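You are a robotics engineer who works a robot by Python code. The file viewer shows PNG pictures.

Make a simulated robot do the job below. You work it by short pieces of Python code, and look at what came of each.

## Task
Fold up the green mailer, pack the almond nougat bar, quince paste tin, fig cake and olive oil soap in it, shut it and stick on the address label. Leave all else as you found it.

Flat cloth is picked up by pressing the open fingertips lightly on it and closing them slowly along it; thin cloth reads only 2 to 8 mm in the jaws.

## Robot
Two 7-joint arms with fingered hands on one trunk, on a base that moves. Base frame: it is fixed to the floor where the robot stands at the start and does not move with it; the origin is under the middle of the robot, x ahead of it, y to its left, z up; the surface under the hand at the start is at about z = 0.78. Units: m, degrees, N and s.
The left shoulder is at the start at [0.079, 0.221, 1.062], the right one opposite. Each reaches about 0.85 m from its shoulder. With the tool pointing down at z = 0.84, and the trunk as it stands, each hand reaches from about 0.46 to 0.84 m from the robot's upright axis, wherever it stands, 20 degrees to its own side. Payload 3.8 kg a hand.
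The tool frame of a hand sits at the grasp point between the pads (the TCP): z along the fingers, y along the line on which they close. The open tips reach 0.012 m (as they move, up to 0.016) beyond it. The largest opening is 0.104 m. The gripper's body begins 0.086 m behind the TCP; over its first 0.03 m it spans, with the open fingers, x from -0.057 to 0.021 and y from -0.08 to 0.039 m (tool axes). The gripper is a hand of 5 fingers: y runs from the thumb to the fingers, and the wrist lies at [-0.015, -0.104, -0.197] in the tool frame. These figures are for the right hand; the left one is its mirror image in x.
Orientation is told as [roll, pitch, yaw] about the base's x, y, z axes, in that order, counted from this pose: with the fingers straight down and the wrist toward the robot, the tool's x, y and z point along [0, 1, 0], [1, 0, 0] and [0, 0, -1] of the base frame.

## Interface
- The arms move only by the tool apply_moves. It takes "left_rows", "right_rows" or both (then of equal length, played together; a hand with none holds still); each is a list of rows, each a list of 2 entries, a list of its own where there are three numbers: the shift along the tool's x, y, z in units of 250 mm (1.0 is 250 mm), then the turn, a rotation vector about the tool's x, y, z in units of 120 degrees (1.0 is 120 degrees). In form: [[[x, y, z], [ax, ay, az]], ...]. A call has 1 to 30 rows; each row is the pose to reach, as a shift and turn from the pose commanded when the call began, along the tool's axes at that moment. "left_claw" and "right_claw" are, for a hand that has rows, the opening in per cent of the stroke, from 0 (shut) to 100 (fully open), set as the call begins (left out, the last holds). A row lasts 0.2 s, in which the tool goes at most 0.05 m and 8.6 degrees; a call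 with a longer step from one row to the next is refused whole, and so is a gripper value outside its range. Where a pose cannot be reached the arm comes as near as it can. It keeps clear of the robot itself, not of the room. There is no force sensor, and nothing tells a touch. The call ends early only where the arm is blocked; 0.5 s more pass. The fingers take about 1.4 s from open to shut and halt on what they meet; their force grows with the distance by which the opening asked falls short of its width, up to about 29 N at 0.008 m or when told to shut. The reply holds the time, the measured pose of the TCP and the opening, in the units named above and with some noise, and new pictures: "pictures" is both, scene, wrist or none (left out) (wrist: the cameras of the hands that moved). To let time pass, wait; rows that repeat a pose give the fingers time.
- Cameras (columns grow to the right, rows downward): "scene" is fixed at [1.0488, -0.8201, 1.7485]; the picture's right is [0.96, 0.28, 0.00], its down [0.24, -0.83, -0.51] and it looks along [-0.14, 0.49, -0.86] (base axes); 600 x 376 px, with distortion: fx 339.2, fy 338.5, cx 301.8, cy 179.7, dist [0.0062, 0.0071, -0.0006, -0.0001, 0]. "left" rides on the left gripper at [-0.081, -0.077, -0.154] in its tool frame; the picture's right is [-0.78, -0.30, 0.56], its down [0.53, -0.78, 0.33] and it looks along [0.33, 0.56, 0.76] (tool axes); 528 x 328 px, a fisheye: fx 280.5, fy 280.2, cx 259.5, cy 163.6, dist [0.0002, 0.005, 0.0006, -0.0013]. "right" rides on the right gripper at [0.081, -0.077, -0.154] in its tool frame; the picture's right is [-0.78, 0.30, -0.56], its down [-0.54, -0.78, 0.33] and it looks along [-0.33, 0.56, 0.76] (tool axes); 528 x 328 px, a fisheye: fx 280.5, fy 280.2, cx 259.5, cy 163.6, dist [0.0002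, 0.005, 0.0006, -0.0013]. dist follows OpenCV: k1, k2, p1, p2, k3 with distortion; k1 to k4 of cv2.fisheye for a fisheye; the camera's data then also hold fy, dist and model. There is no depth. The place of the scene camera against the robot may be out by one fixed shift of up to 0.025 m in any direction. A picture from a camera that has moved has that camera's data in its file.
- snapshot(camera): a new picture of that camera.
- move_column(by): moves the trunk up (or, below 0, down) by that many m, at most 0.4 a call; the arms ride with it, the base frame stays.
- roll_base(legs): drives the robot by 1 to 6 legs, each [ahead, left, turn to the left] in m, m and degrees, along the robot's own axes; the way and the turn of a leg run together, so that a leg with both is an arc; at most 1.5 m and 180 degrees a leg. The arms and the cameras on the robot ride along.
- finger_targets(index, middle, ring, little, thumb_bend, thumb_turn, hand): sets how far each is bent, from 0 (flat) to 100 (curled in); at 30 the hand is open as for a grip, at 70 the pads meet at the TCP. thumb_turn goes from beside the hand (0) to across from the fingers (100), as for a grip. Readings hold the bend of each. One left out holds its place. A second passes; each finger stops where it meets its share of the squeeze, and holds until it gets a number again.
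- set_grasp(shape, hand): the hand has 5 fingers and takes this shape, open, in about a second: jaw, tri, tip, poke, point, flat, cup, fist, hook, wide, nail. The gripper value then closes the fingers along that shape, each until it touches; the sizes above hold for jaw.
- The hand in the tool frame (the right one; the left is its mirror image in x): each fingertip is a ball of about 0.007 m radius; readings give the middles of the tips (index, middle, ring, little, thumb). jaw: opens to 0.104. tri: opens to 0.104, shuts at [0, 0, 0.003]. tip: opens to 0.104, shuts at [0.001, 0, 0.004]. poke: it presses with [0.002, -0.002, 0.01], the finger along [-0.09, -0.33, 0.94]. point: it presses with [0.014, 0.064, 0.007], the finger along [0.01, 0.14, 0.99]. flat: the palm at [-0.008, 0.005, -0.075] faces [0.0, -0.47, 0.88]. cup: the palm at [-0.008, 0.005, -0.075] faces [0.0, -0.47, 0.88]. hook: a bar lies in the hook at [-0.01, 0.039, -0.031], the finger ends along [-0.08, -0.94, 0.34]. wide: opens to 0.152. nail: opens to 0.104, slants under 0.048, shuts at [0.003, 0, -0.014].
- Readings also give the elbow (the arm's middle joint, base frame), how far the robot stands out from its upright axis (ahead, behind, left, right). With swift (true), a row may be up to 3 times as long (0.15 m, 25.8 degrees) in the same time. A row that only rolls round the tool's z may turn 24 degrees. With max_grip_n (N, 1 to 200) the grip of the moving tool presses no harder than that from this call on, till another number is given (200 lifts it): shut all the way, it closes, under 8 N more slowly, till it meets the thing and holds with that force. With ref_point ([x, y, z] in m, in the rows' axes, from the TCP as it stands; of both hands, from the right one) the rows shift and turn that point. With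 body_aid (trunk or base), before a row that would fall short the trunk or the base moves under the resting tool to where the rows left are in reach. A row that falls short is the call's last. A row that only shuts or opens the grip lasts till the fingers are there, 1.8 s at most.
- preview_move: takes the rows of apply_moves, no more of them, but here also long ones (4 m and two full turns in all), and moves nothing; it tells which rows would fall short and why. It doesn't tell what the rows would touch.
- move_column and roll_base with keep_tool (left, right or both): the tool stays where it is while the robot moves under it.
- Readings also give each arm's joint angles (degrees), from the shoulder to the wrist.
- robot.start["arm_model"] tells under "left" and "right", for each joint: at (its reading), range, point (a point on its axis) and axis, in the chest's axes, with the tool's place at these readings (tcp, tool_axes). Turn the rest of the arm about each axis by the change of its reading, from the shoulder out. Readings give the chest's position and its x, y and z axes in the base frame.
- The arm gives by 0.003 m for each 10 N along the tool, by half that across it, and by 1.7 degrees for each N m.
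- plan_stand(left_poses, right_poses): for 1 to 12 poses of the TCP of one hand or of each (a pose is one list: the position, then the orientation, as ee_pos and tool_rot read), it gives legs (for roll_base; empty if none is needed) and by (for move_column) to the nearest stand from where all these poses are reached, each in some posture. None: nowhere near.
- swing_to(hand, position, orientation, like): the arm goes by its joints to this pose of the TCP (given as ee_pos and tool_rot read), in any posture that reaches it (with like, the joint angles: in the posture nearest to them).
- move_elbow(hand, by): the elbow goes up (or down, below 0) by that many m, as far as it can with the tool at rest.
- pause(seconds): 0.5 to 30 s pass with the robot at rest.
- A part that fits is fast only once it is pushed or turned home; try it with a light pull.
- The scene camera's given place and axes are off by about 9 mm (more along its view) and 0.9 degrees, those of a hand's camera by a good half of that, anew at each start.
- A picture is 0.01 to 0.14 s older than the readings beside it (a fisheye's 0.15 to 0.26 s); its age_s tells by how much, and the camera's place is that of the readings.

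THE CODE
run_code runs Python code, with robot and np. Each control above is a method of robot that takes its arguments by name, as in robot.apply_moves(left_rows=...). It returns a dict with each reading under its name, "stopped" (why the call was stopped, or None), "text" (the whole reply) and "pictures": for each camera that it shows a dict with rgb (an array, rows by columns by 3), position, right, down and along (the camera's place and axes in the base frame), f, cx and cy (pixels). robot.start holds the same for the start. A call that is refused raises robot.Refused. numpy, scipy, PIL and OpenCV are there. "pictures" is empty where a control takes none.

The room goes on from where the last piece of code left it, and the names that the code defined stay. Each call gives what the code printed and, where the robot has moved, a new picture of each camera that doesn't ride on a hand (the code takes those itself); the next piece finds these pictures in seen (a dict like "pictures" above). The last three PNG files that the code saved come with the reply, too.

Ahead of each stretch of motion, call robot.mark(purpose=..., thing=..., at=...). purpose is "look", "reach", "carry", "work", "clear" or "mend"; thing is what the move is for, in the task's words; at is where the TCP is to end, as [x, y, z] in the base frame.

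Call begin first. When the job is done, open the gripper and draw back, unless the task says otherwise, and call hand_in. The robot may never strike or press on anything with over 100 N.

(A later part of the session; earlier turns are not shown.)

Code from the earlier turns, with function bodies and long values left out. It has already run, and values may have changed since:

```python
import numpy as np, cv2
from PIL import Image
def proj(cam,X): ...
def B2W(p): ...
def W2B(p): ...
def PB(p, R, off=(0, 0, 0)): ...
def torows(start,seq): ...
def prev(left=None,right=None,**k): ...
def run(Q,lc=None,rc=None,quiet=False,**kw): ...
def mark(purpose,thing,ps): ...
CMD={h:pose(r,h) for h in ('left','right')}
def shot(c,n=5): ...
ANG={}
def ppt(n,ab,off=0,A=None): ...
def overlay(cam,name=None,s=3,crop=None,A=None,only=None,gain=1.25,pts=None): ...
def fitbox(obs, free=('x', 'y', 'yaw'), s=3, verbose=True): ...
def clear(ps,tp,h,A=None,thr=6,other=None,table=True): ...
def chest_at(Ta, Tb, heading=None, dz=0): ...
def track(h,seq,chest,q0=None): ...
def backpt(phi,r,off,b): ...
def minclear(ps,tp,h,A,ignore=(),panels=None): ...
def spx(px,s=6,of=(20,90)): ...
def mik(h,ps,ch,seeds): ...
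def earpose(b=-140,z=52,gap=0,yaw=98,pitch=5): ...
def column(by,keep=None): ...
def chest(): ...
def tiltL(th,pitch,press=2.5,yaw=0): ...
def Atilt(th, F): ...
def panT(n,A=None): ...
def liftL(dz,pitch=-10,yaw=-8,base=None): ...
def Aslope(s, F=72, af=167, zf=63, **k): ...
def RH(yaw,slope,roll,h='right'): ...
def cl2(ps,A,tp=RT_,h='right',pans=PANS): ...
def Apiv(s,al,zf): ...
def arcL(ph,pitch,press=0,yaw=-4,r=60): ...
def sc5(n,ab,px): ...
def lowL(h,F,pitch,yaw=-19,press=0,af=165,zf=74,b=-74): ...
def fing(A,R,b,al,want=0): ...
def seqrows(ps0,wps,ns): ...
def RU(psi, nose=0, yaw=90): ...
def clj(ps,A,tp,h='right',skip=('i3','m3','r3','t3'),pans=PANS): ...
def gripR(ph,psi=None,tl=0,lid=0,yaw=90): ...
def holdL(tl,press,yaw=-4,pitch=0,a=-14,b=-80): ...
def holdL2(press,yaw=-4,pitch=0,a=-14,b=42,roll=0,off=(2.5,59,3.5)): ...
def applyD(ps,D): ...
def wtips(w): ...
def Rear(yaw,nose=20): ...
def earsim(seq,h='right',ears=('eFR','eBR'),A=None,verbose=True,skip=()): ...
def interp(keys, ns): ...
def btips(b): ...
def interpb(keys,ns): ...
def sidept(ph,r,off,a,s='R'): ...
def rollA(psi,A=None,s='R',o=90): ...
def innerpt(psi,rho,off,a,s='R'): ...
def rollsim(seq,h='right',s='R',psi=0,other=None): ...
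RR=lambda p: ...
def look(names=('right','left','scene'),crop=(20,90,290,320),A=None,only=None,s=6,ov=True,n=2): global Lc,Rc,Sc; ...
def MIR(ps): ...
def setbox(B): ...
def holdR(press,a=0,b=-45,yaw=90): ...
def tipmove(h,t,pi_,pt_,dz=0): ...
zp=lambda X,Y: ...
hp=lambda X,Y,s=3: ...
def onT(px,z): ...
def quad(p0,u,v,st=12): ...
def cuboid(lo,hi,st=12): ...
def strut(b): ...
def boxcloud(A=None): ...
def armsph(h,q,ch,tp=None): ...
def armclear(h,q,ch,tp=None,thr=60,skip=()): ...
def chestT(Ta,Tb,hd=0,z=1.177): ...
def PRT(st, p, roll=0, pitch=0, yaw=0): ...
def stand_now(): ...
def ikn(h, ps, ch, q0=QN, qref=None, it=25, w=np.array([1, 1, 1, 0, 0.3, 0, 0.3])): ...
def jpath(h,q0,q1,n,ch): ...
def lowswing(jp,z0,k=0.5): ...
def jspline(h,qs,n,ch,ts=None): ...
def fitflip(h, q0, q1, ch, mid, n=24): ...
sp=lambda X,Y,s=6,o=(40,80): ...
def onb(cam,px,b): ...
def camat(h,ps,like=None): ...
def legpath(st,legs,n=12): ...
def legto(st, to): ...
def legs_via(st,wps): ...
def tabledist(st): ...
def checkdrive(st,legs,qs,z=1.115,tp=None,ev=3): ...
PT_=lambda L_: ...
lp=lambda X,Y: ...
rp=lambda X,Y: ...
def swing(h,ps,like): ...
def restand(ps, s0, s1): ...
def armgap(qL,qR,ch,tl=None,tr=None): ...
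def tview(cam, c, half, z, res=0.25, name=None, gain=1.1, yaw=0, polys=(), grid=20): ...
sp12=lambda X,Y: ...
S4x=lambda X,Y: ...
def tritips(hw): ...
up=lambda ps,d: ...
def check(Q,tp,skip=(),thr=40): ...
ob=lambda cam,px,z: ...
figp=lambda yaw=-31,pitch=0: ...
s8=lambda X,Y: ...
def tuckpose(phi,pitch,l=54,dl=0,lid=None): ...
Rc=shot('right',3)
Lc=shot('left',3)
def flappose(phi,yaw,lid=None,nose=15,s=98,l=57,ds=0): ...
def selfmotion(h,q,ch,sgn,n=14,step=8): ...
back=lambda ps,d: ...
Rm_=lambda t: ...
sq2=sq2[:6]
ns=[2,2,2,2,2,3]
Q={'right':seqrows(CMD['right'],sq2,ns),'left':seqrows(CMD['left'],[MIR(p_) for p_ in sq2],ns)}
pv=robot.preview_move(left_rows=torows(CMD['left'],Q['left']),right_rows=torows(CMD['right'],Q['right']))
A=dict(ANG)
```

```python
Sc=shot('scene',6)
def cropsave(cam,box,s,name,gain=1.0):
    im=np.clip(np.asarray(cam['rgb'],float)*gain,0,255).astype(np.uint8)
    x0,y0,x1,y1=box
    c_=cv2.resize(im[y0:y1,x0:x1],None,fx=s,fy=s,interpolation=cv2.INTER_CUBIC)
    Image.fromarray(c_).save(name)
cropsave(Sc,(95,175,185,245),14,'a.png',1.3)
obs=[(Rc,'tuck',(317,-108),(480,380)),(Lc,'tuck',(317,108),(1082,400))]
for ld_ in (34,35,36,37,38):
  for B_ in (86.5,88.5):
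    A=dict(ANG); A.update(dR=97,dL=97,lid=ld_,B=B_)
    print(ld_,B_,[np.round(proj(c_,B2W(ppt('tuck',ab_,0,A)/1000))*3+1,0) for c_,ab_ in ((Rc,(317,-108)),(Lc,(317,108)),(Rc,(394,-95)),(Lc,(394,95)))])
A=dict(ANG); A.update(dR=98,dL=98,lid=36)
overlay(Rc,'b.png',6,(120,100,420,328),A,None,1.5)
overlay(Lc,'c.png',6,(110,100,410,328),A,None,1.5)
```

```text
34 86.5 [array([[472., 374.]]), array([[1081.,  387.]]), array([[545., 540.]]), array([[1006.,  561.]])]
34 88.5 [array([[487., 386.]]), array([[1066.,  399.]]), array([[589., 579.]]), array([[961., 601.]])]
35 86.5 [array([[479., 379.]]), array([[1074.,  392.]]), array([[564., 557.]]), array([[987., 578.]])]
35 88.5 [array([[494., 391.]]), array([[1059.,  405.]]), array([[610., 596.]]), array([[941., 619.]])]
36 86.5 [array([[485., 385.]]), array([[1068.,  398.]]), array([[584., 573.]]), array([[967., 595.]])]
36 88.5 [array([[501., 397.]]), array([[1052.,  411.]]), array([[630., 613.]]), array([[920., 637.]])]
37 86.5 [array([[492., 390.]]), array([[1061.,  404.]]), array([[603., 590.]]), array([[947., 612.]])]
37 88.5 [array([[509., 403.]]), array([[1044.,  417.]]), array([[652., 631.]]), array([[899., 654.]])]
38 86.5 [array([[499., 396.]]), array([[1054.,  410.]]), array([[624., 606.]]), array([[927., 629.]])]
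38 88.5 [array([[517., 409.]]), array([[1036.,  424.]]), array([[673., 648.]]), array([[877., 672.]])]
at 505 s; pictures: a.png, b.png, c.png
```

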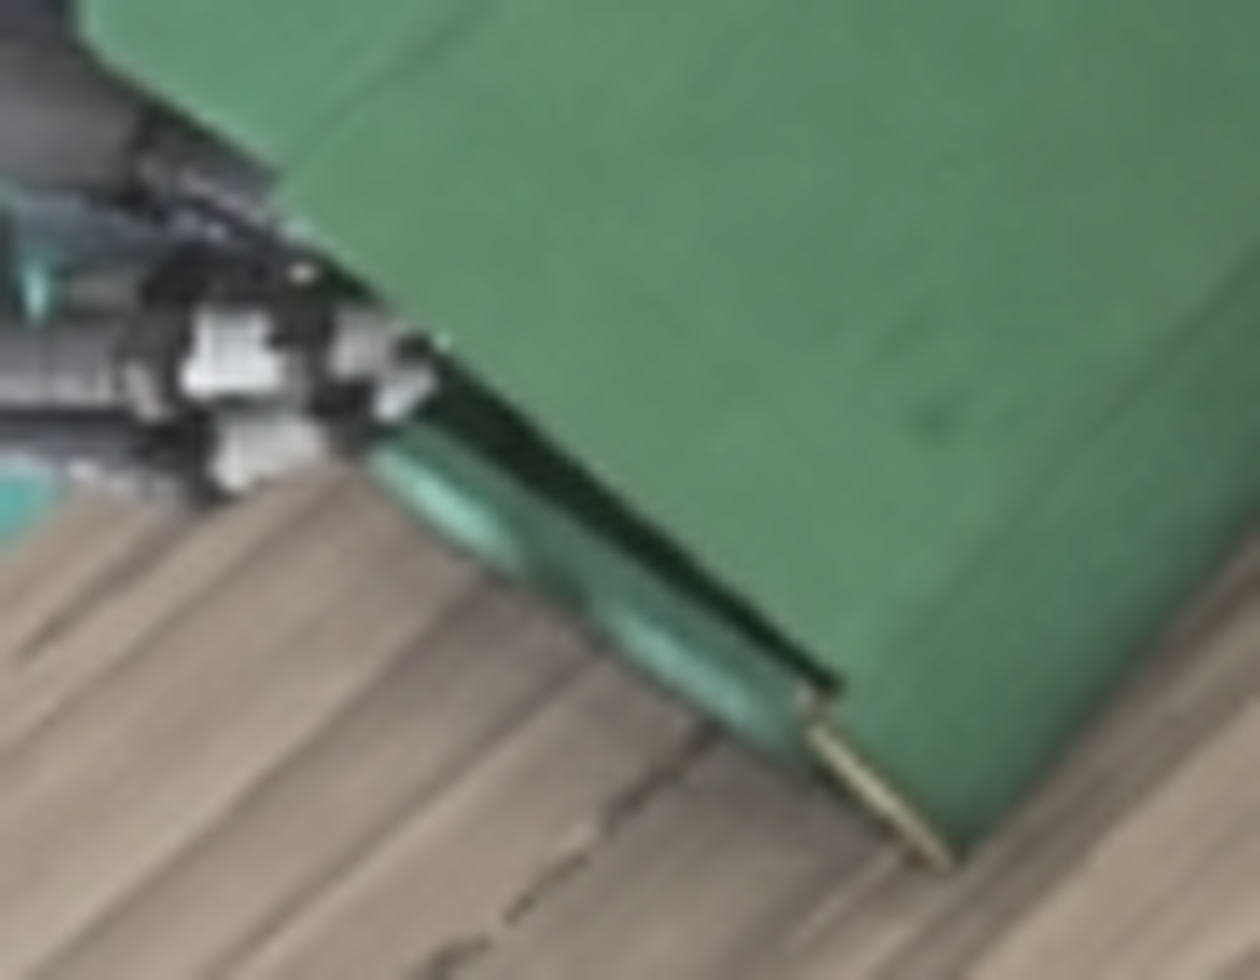

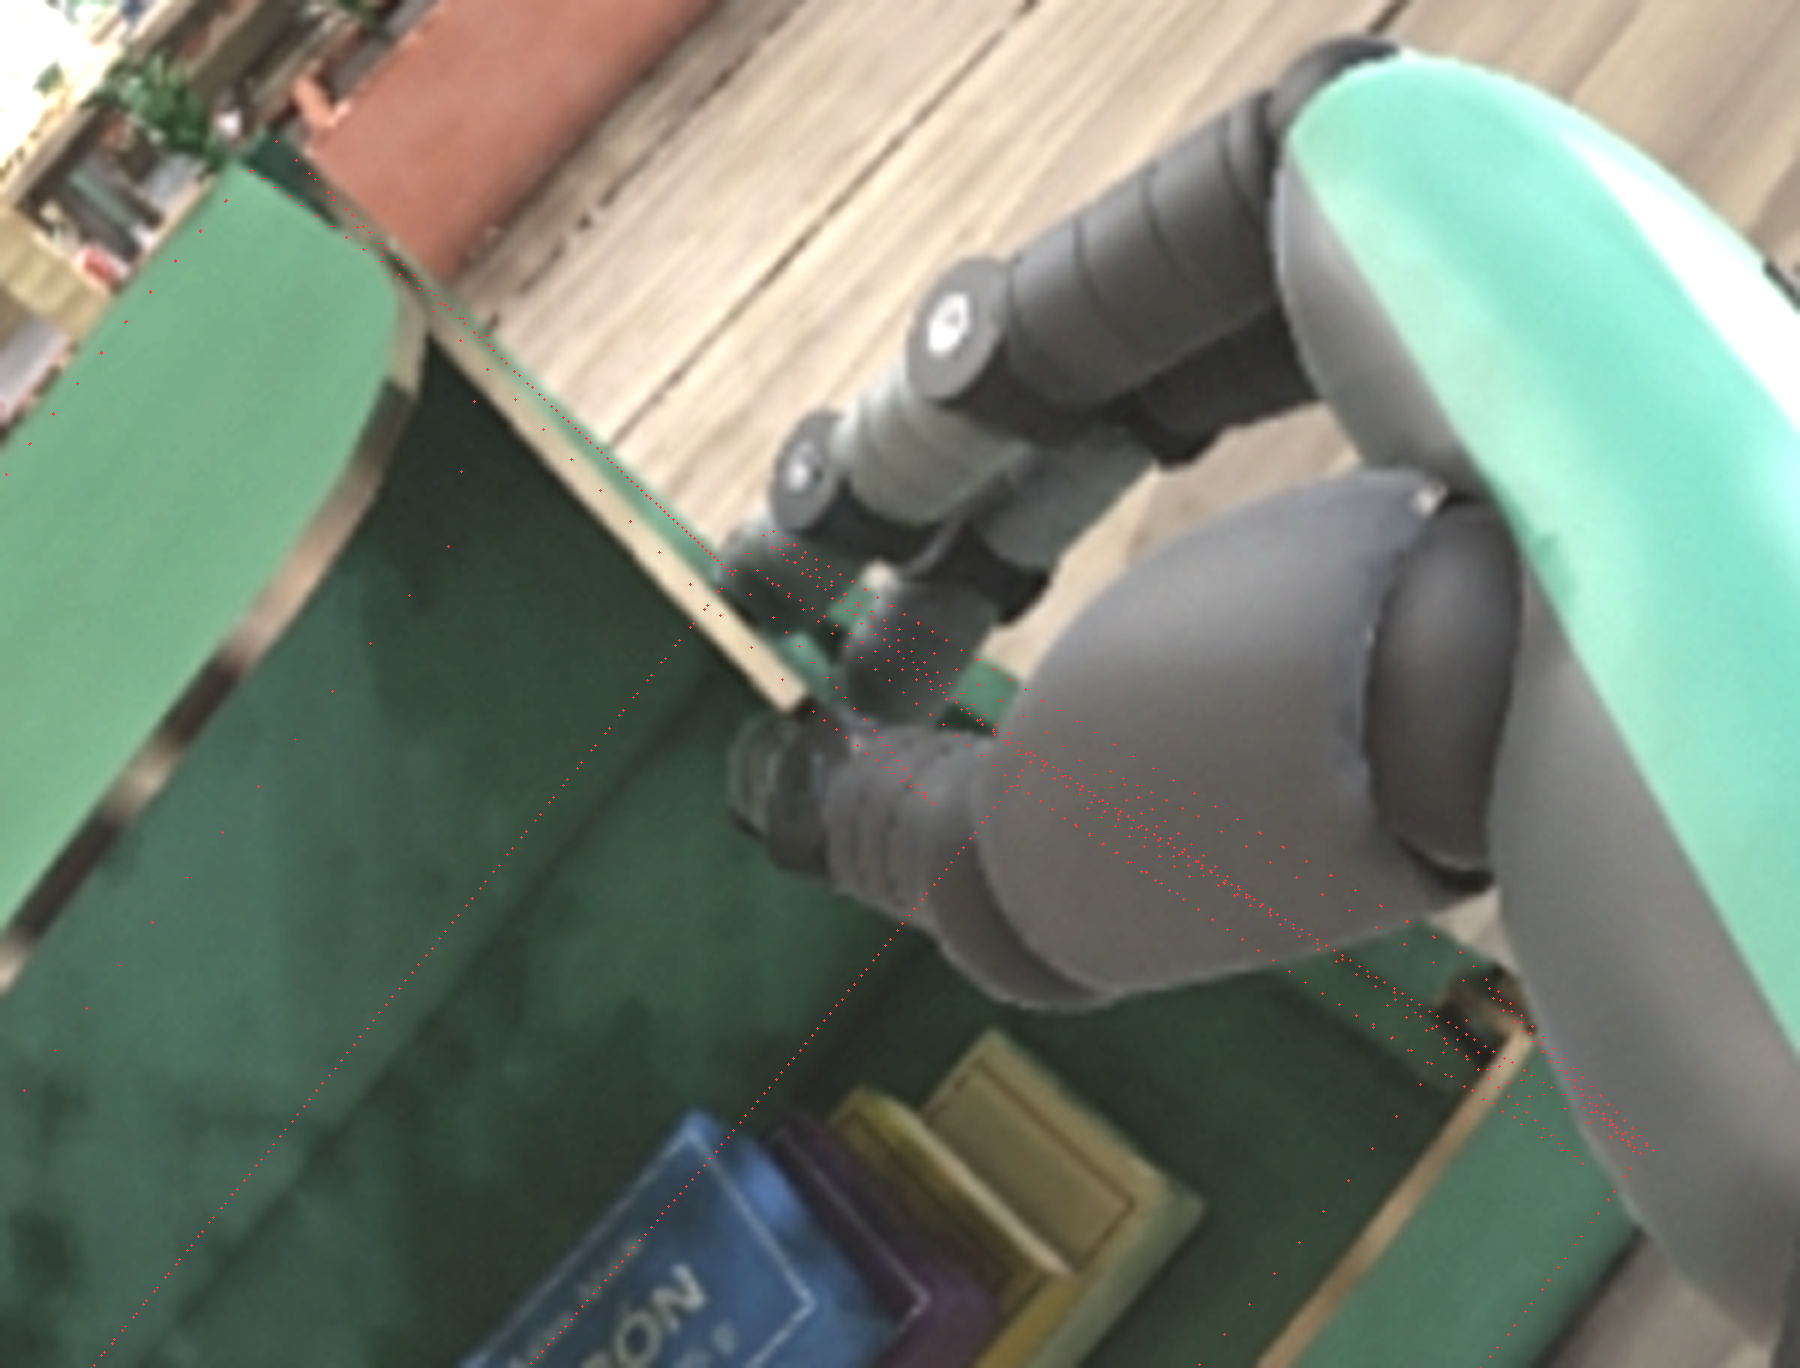

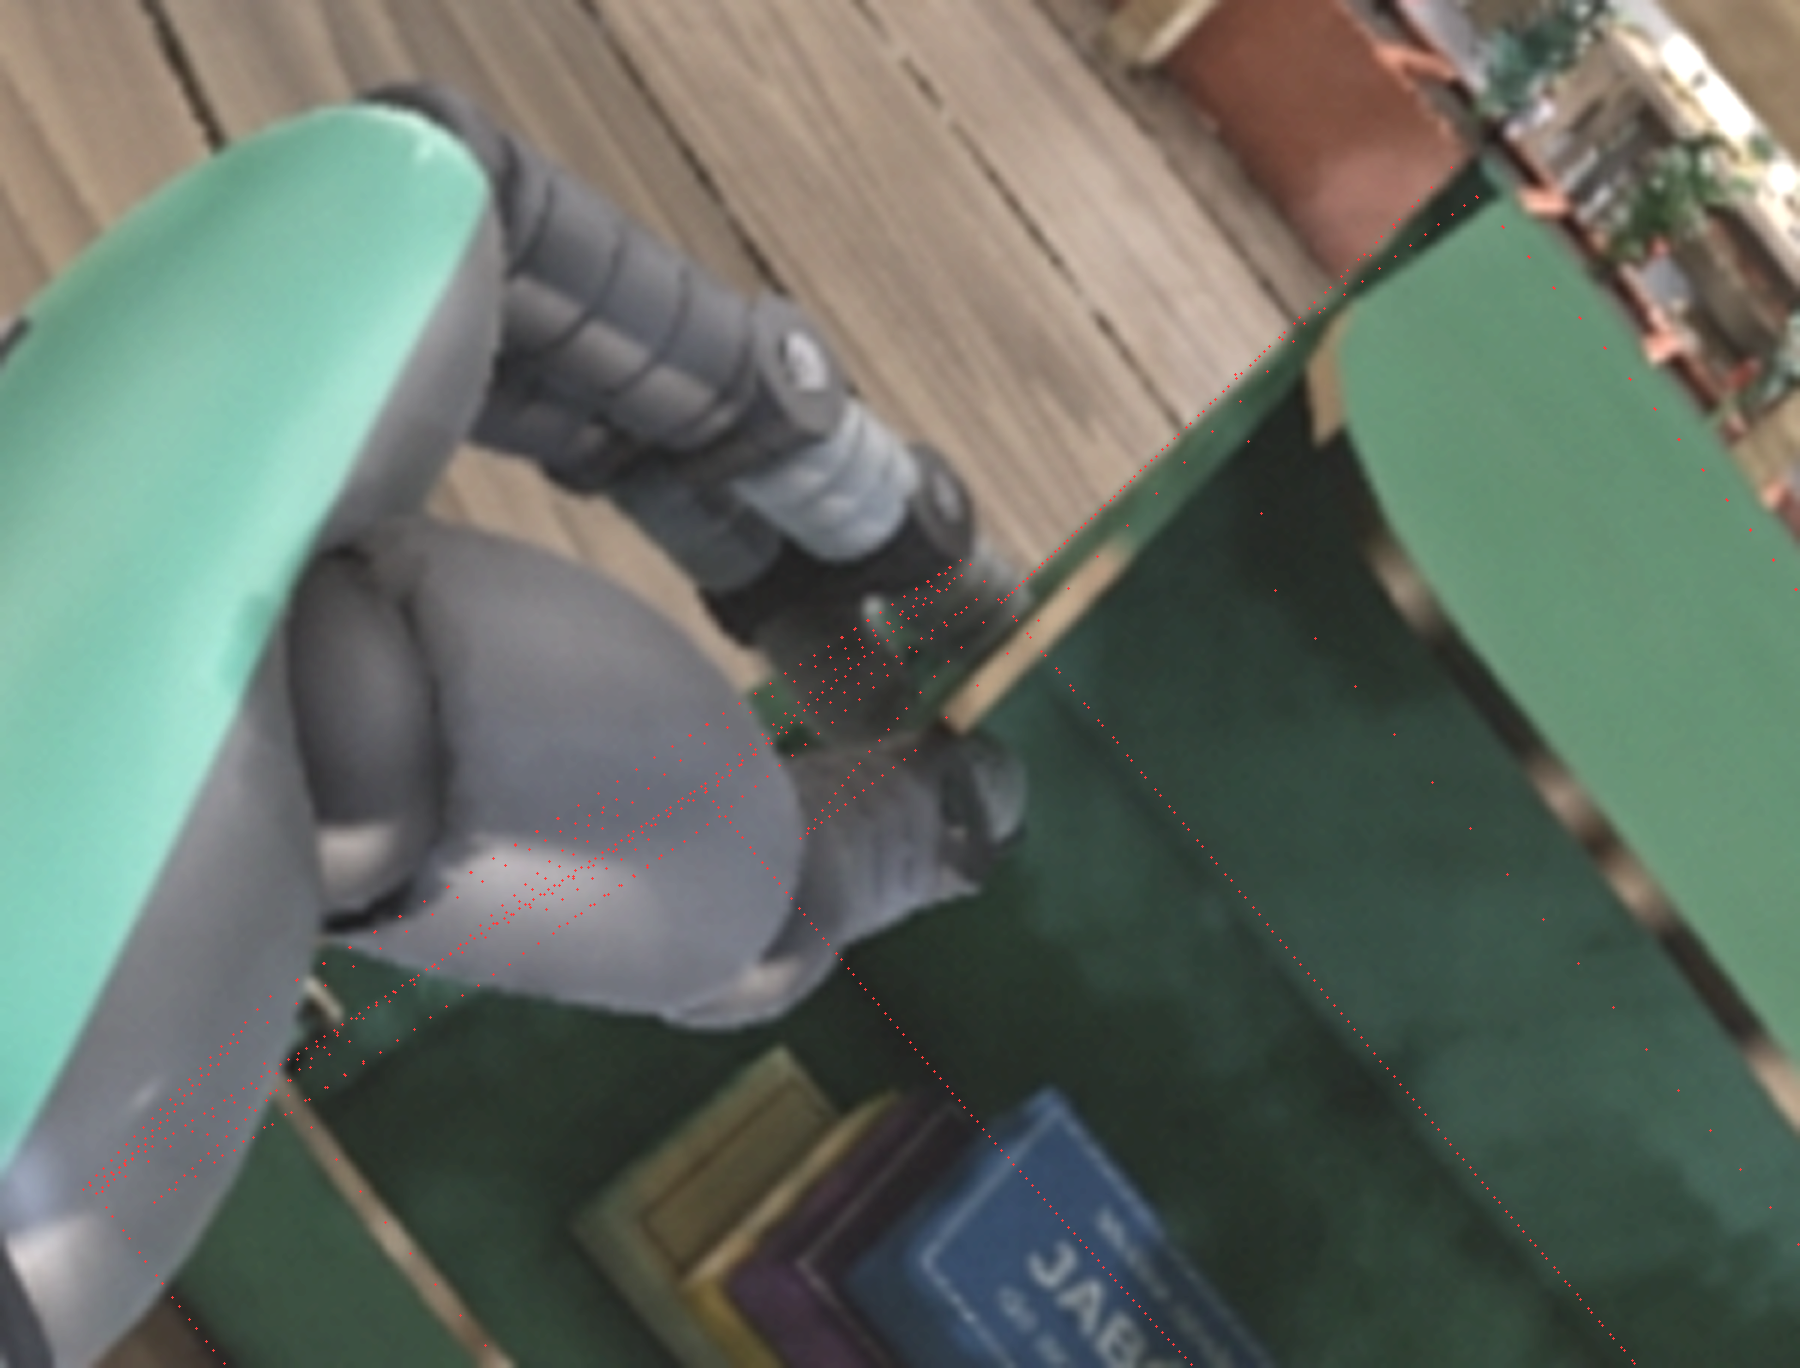

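```python
pB=W2B(CMD['right'][0])*1000
Rn_=Rear(30,19)
tg=PB(pB+np.array([1,0,-9]),Rn_) if False else None
print(pB, np.round(Rear(30,15),3), np.round(CMD['right'][1],3), np.round(PB(pB,Rear(30,15))[0],4), CMD['right'][0])
```

```text
[ -20.70865445 -102.81425746  130.34033902] [[ 0.249  0.272  0.929]
 [ 0.07  -0.962  0.263]
 [ 0.966 -0.    -0.259]] [[ 0.249  0.272  0.929]
 [ 0.07  -0.962  0.263]
 [ 0.966 -0.    -0.259]] [ 0.4355 -0.531   0.9106] [ 0.43545717 -0.53101459  0.91064034]
at 505 s; pictures: none, as the robot has not moved
```

```python
tg=PB(pB+np.array([1,0,-9]),Rear(30,19))
A=dict(ANG); A.update(dR=97,dL=97,lid=39)
print({k_:v_ for k_,v_ in clear(tg,tritips(6),'right',A,thr=10).items() if 'dR' not in k_})
Q={'right':seqrows(CMD['right'],[tg],[3]),'left':seqrows(CMD['left'],[MIR(tg)],[3])}
r=run(Q,lc=0,rc=0,max_grip_n=14)
Rc=shot('right',2);Lc=shot('left',2)
overlay(Rc,'b.png',6,(120,100,420,328),A,None,1.5)
overlay(Lc,'c.png',6,(110,100,410,328),A,None,1.5)
```

```text
{'l2-F': 10, 'l3-F': 10, 'l2-eFR': 5, 'l1-eFR': 9, 'l3-eFR': 6, 'l2-oR': 1, 'l3-oR': 3, 'l1-oR': 5, 'r2-oR': 10, 'l2-sR': 1, 'l3-sR': 3, 'l1-sR': 5, 'r2-sR': 10, 'l2-iR': 3, 'l3-iR': 3}
MSG ["left joints allow a turn about the tool's z of: [210.0, -60.0]", "right joints allow a turn about the tool's z of: [60.0, -60.0]"]
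right tcp [ -23.1 -108.3  124.8] err [-3.4 -5.4  3.5] [ 0.2 -0.6 -0.9] w 0.0 bend [67.0, 70.0, 100.0, 100.0, 68.0, 100.0] q [4.5, 13.5, -18.5, 130.2, -30.6, -55.6, 116.5]
   tips [[-11.6, -110.7, 133.1], [-19.1, -111.9, 115.9], [-86.9, -139.1, 121.5], [-94.6, -141.6, 112.7], [-25.1, -97.3, 125.7]]
left tcp [-19.8 107.9 128.4] err [-0.1  5.1  7.1] [-0.6 -1.1  1.4] w 0.0 bend [66.0, 70.0, 100.0, 100.0, 69.0, 100.0] q [17.9, 15.6, -38.7, 123.6, -41.6, -69.6, 131.5]
   tips [[-9.2, 110.7, 135.4], [-16.3, 111.8, 118.2], [-83.8, 137.7, 124.3], [-92.4, 141.0, 115.5], [-22.6, 97.1, 127.3]]
at 506 s; pictures: scene, b.png, c.png
```

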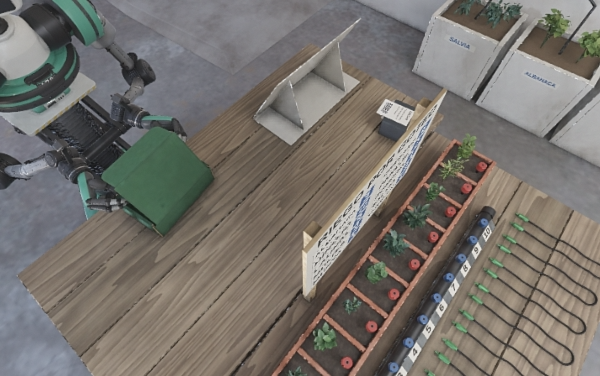

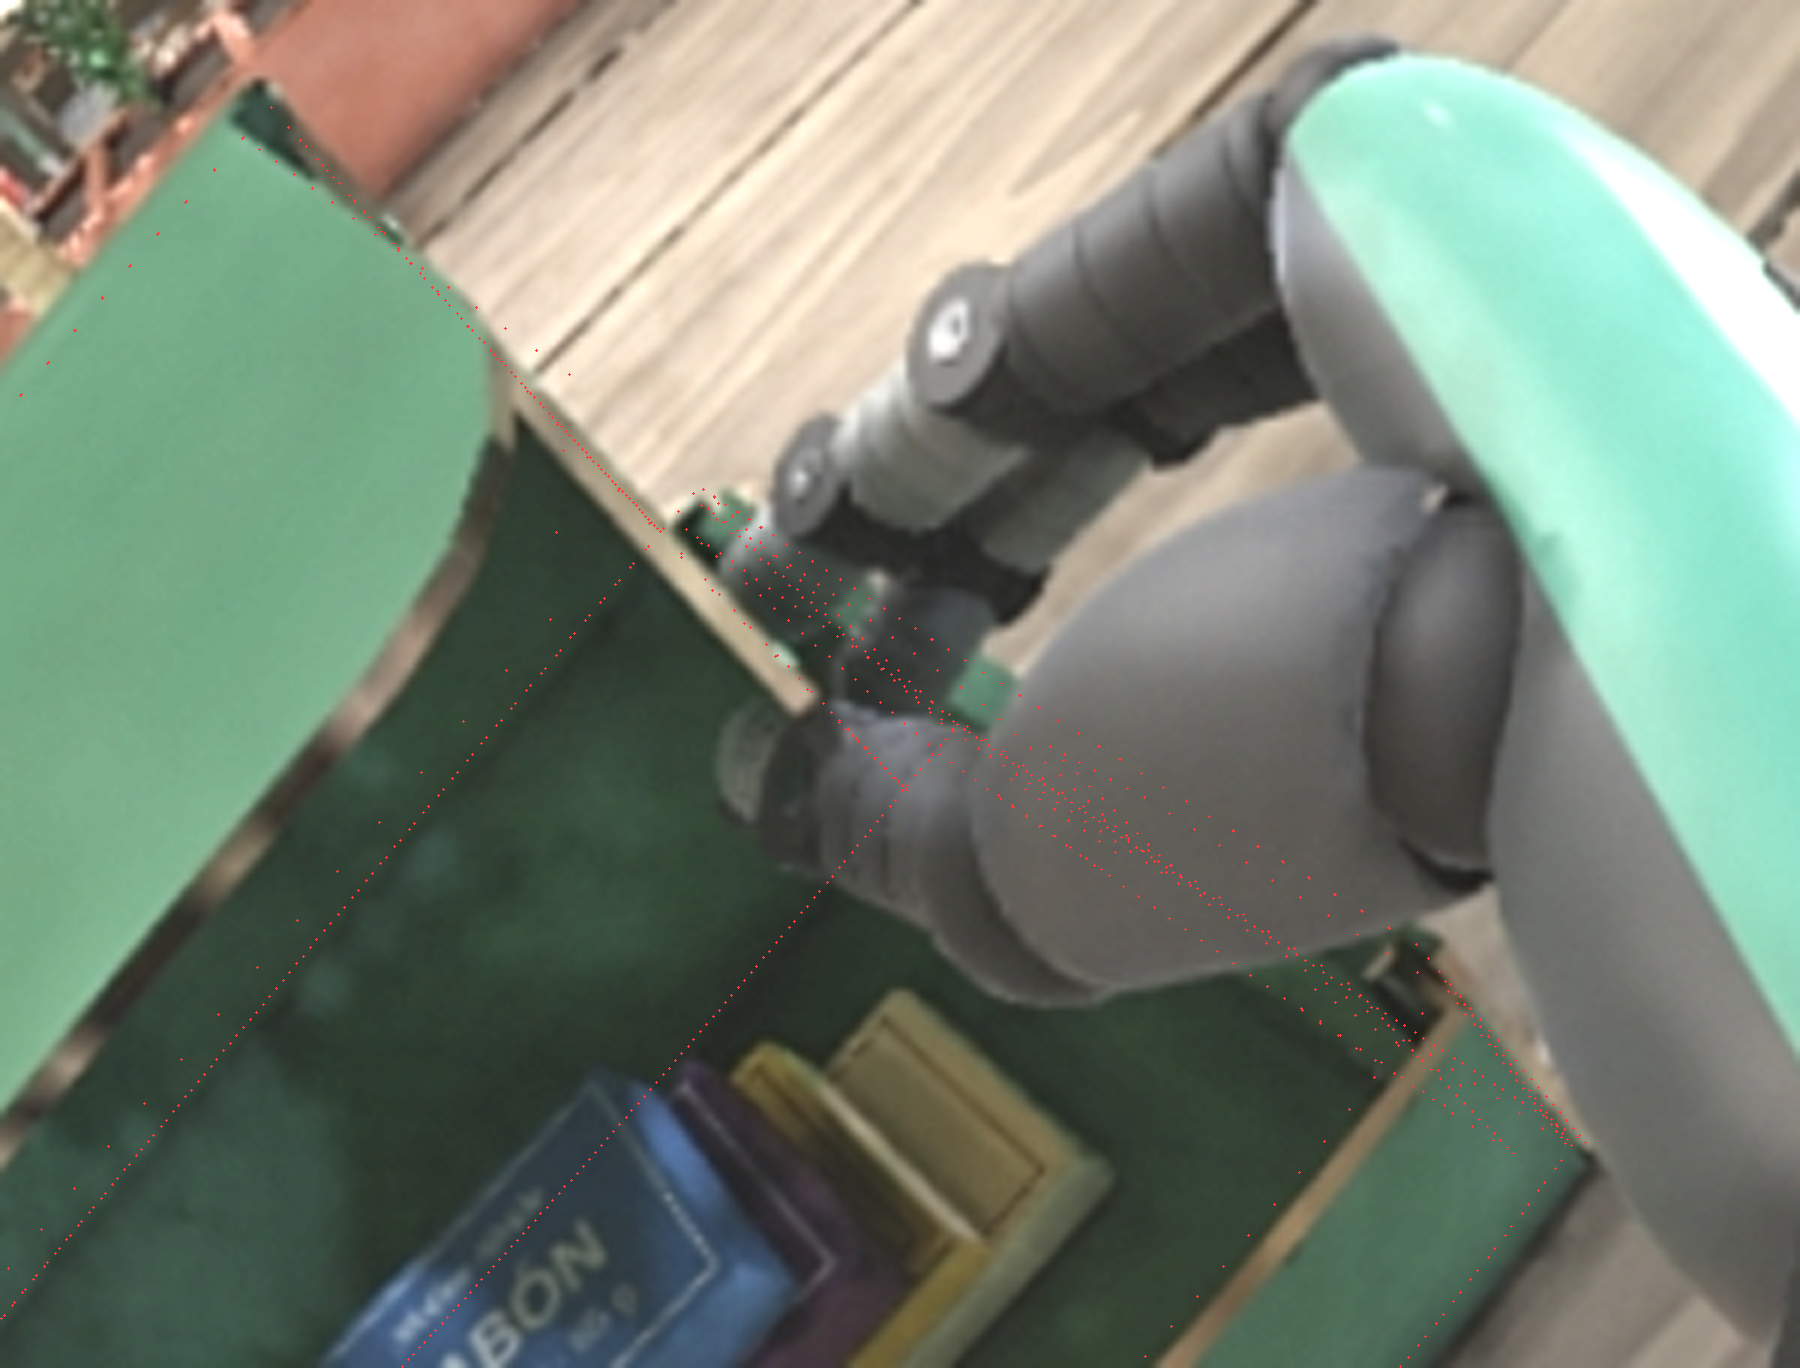

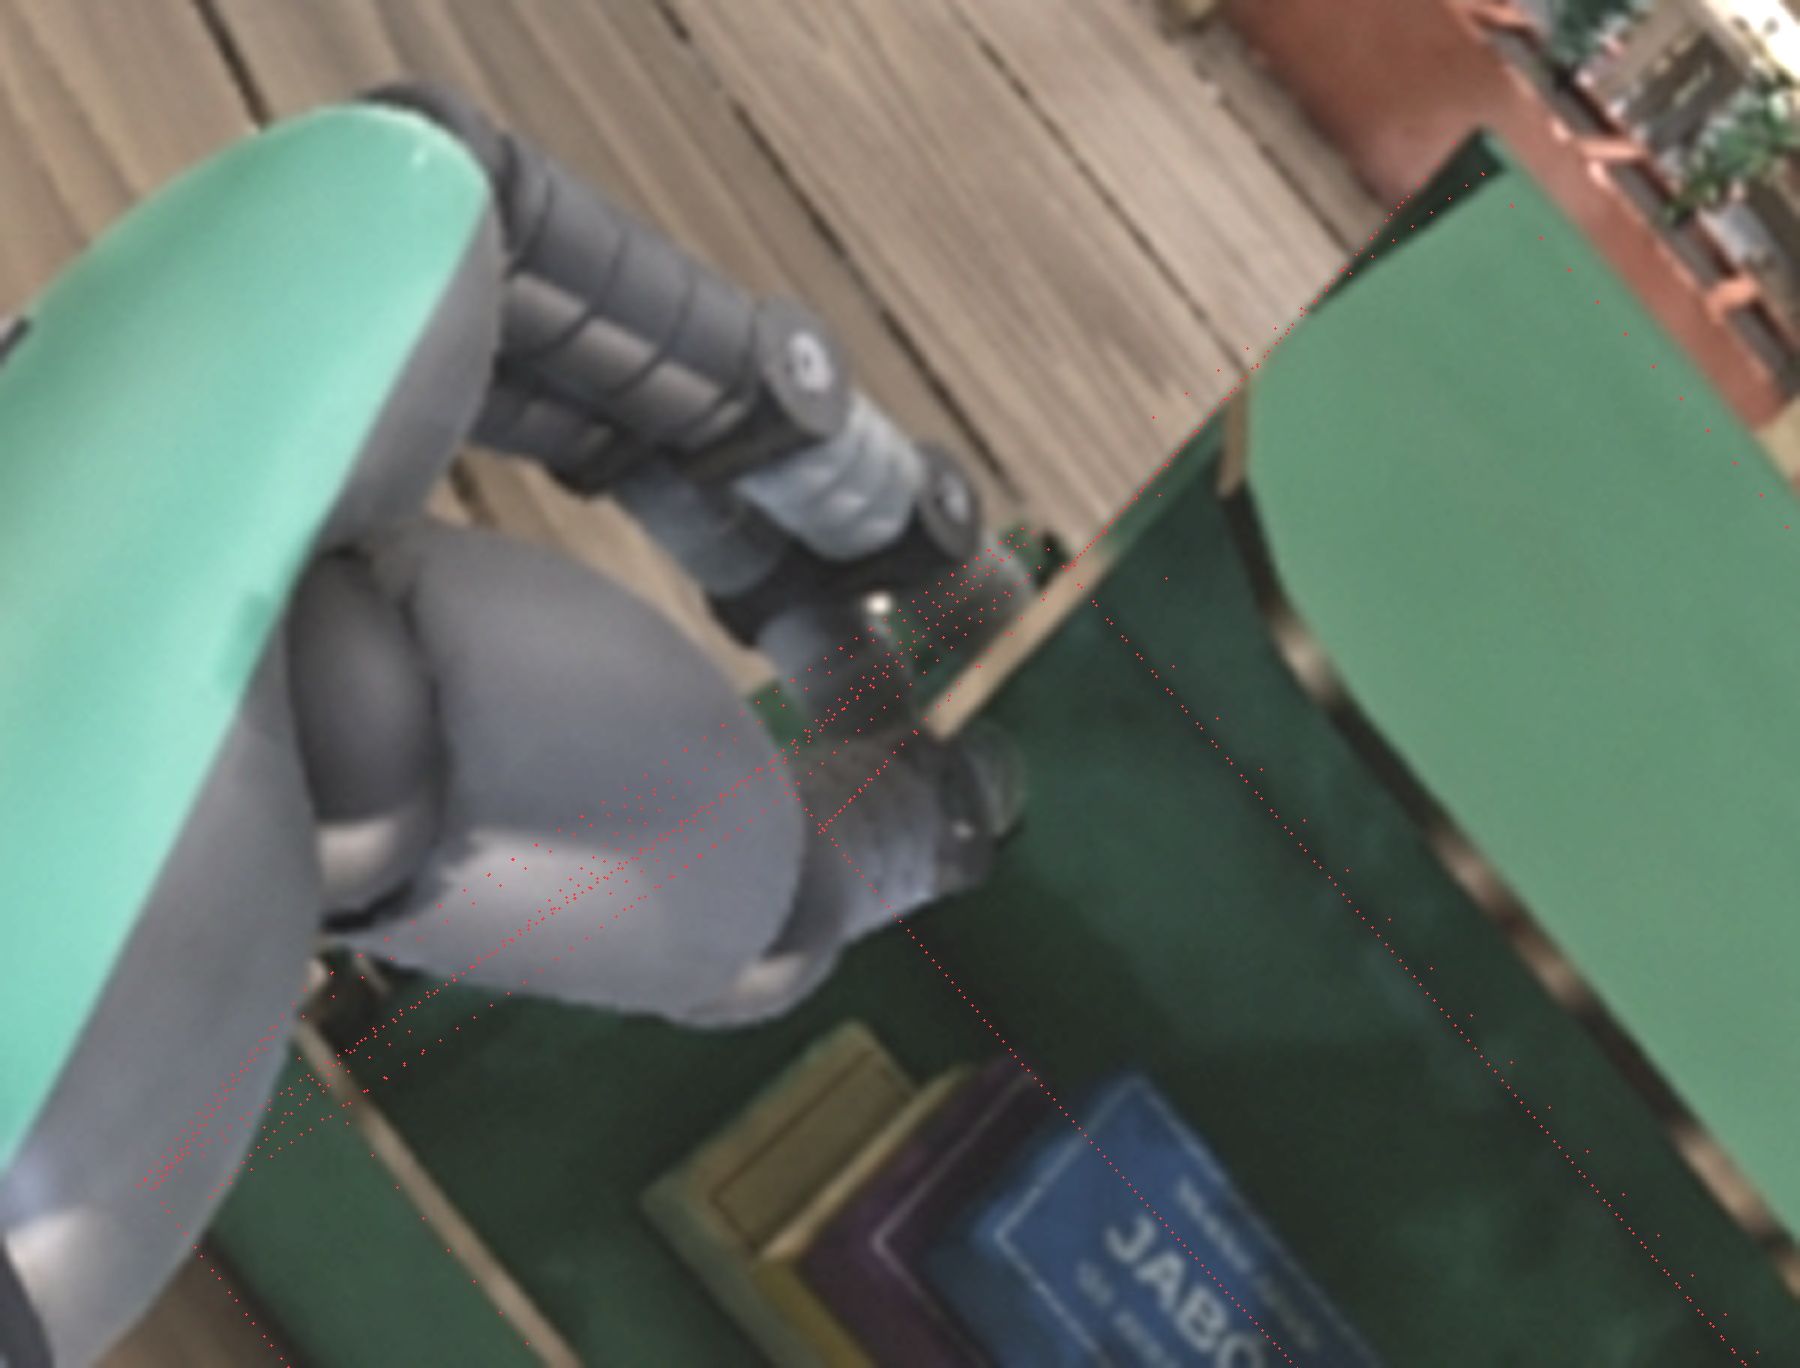

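```python
mark('clear','dust flaps of the green mailer',CMD['right'])
Q={'right':[CMD['right']],'left':[CMD['left']]}
r=run(Q,lc=42,rc=42)
A=dict(ANG); A.update(dR=90,dL=90,lid=35)
look(('right','left','scene'),crop=(90,110,250,250),A=A,s=6)
```

```text
MSG ["left joints allow a turn about the tool's z of: [210.0, -60.0]", "right joints allow a turn about the tool's z of: [60.0, -60.0]"]
right tcp [ -22.1 -104.3  121. ] err [-2.4 -1.5 -0.3] [0.3 0.3 0.2] w 0.0447 bend [52.0, 53.0, 95.0, 96.0, 53.0, 100.0] q [4.9, 14.0, -18.7, 129.9, -29.0, -55.7, 115.6]
   tips [[-0.9, -126.5, 127.3], [-7.0, -128.5, 112.1], [-78.6, -129.0, 116.8], [-86.9, -132.0, 107.7], [-34.9, -77.8, 119.8]]
left tcp [-19.5 103.9 122.4] err [0.2 1.1 1.1] [ 0.1 -0.   0.3] w 0.0438 bend [52.0, 53.0, 95.0, 96.0, 53.0, 100.0] q [18.2, 15.7, -38.8, 123.2, -40.2, -69.5, 130.3]
   tips [[0.1, 125.6, 129.5], [-4.3, 129.4, 112.7], [-76.2, 128.3, 117.1], [-84.9, 131.0, 108.6], [-32.9, 76.3, 121.1]]
at 508 s; pictures: scene, a.png, b.png, c.png
```

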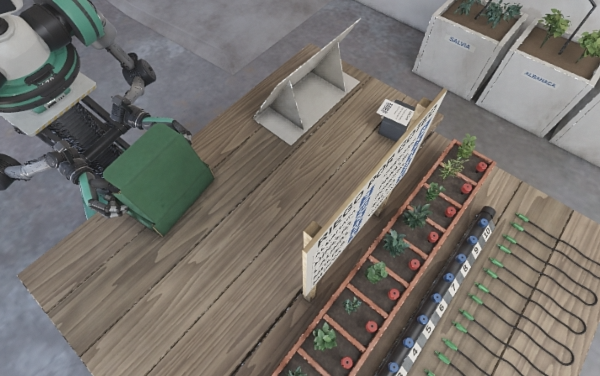

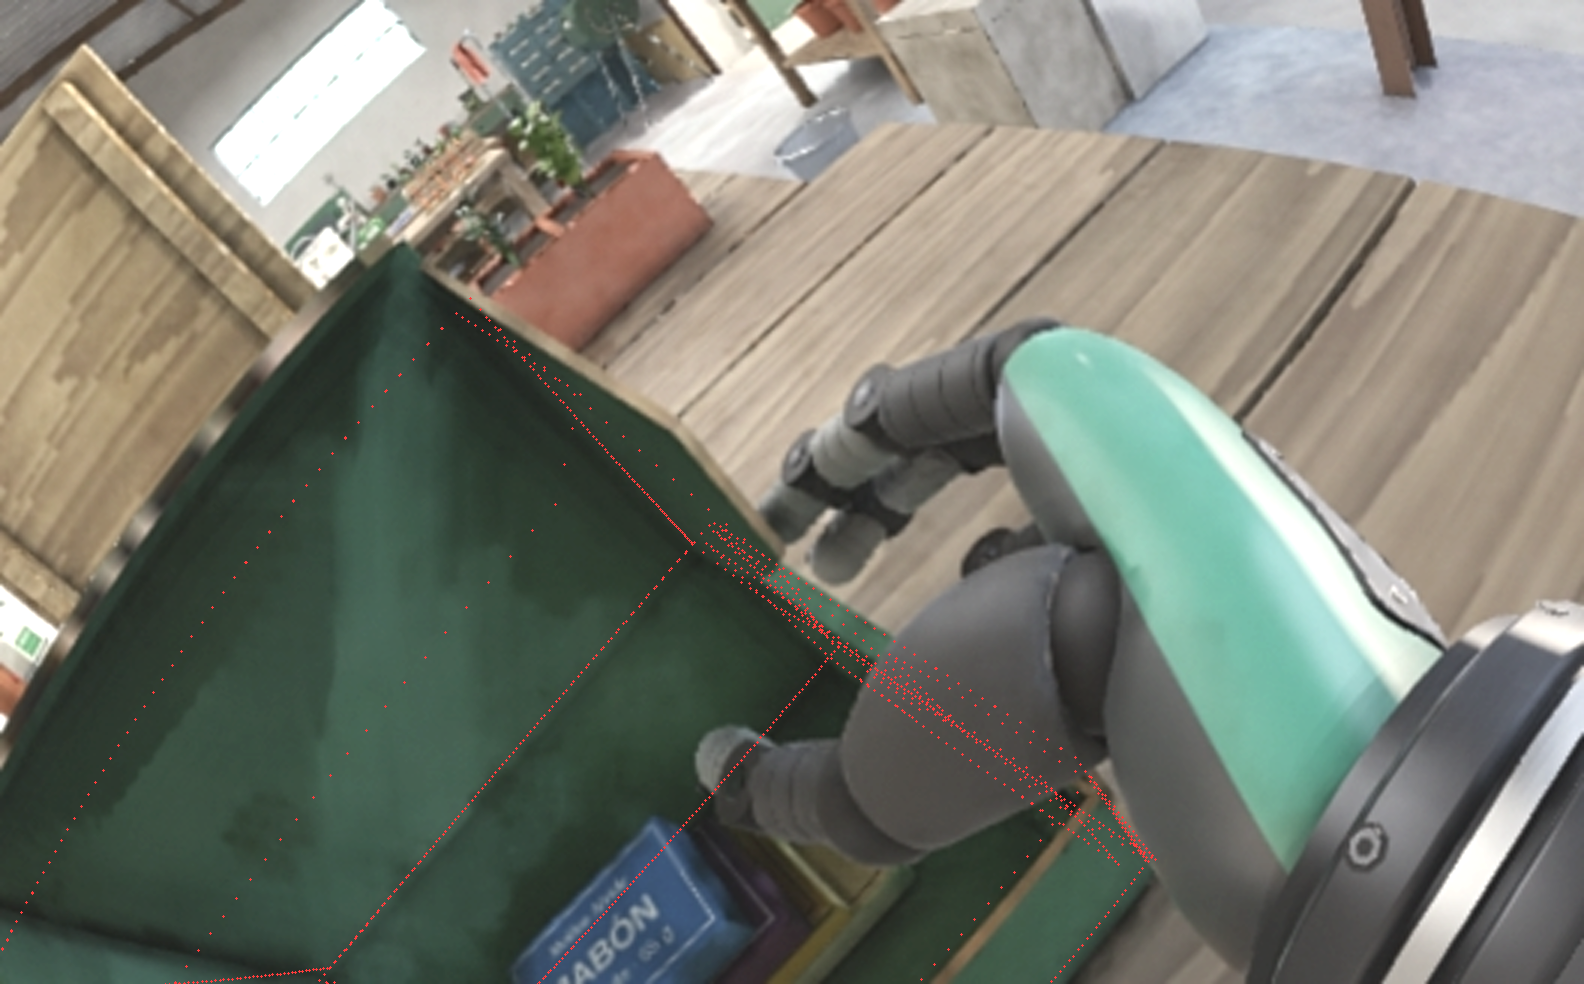

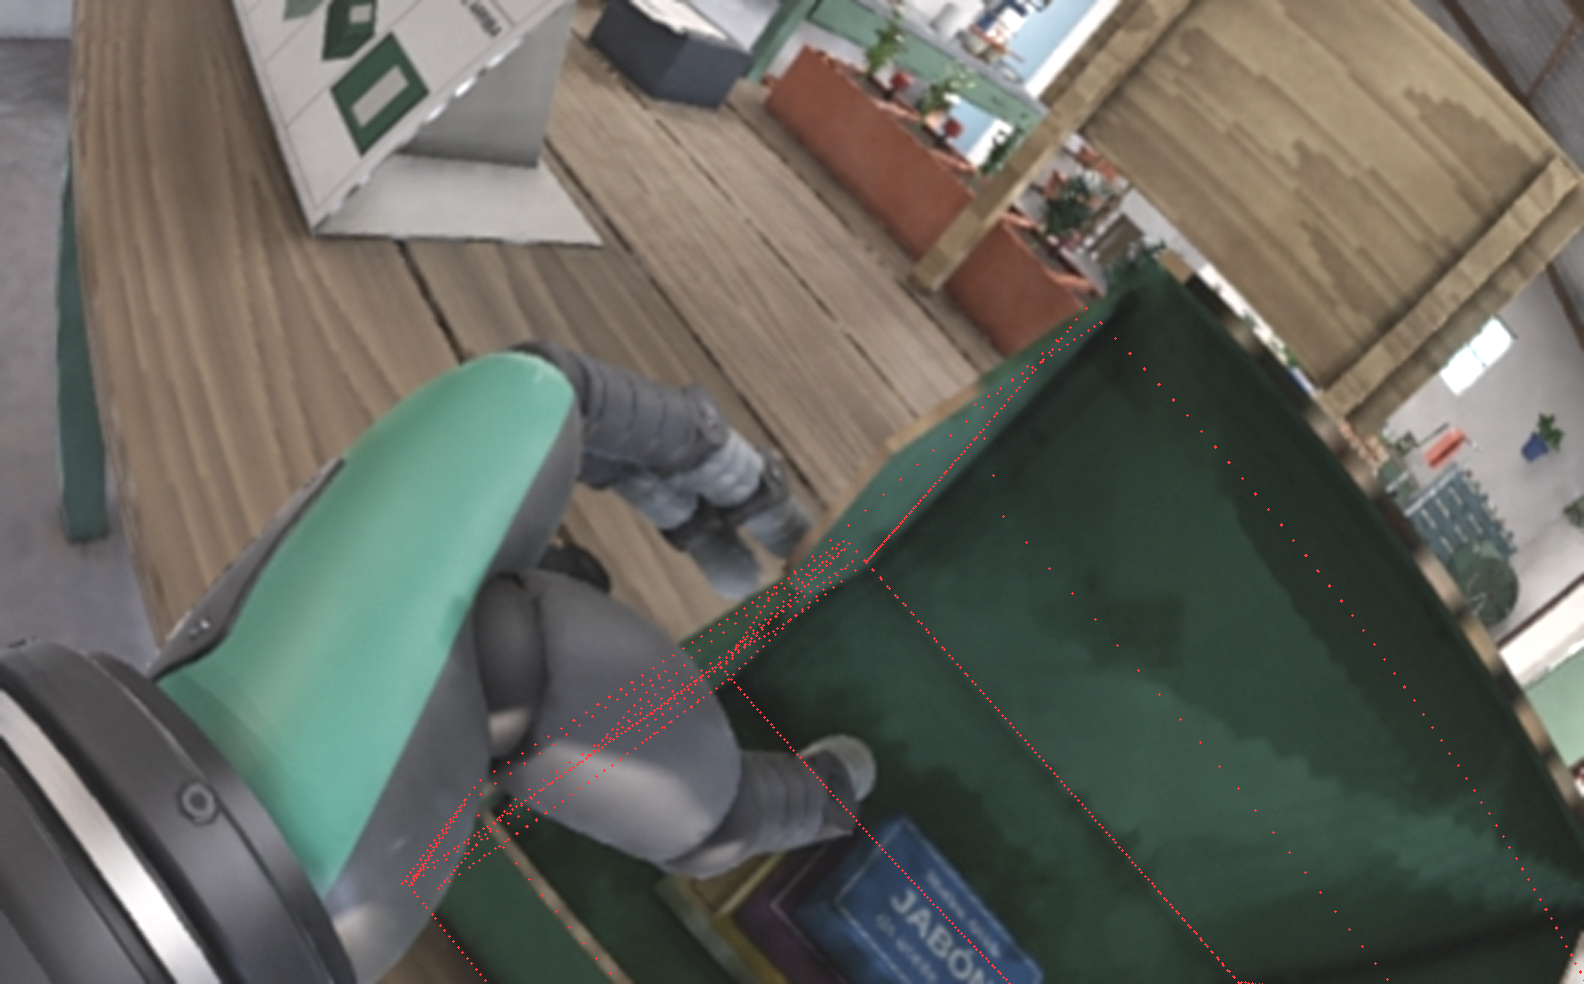

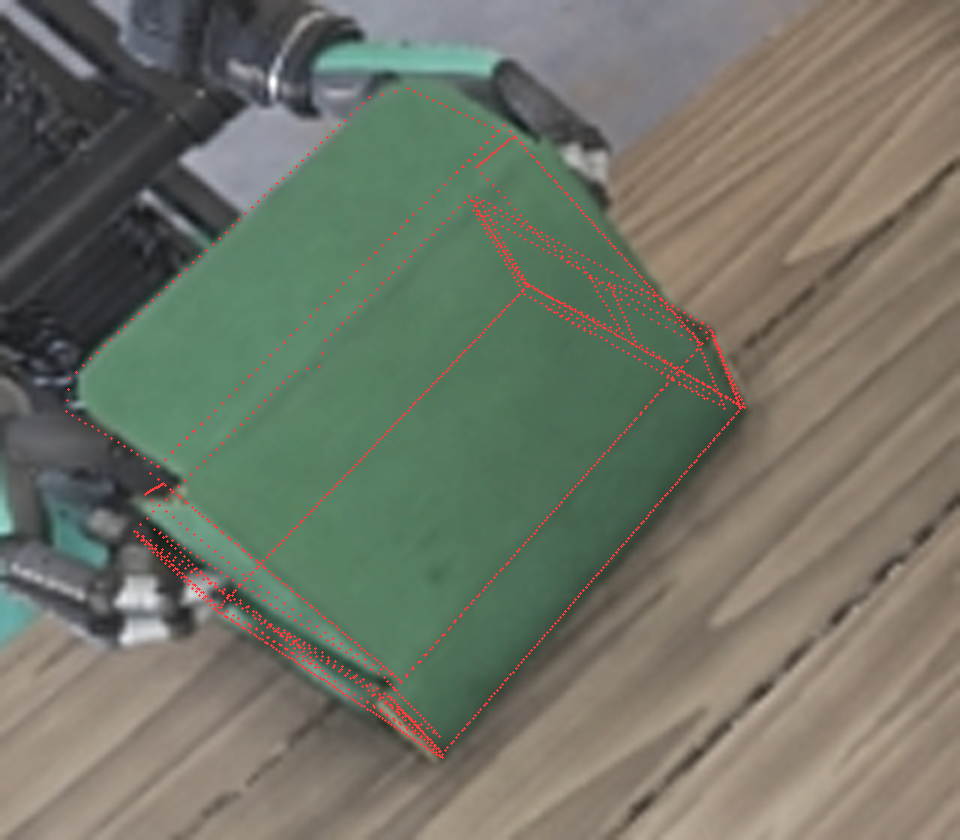

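```python
ANG.update(dR=83,dL=83,lid=26)
obs=[(Rc,'lid',(317,-112),(403,243)),(Rc,'dR',(286,-187),(678,428)),(Lc,'lid',(317,112),(1158,262)),(Lc,'dL',(286,187),(890,440))]
fitbox(obs,free=('lid','dR','dL'))
print(ANG)
overlay(Rc,'b.png',8,(150,60,370,240),ANG,None,1.5)
overlay(Lc,'c.png',8,(180,60,400,240),ANG,None,1.5)
Sc=shot('scene',6)
cropsave(Sc,(95,175,185,245),14,'a.png',1.3)
```

```text
{'lid': 22.0, 'dR': 84.5, 'dL': 85.1} res px [-0.4, 1.0, -2.0, -1.0, -1.5, -2.4, -1.3, 0.9]
{'F': np.float64(85.5621767649925), 'rx': 0, 'ry': 0, 'tz': 0, 'B': 86.5, 'lid': np.float64(22.039385033173378), 'oR': 90, 'oL': 90, 'eFR': 90, 'eBR': 90, 'dR': np.float64(84.50609484958537), 'tilt': 0, 'dL': np.float64(85.10644872352894), 'sR': 90.0, 'iR': 90.0, 'eBL': 89, 'eFL': 89, 'sL': 90.0, 'iL': 90.0, 'tuck': 66}
at 508 s; pictures: b.png, c.png, a.png
```

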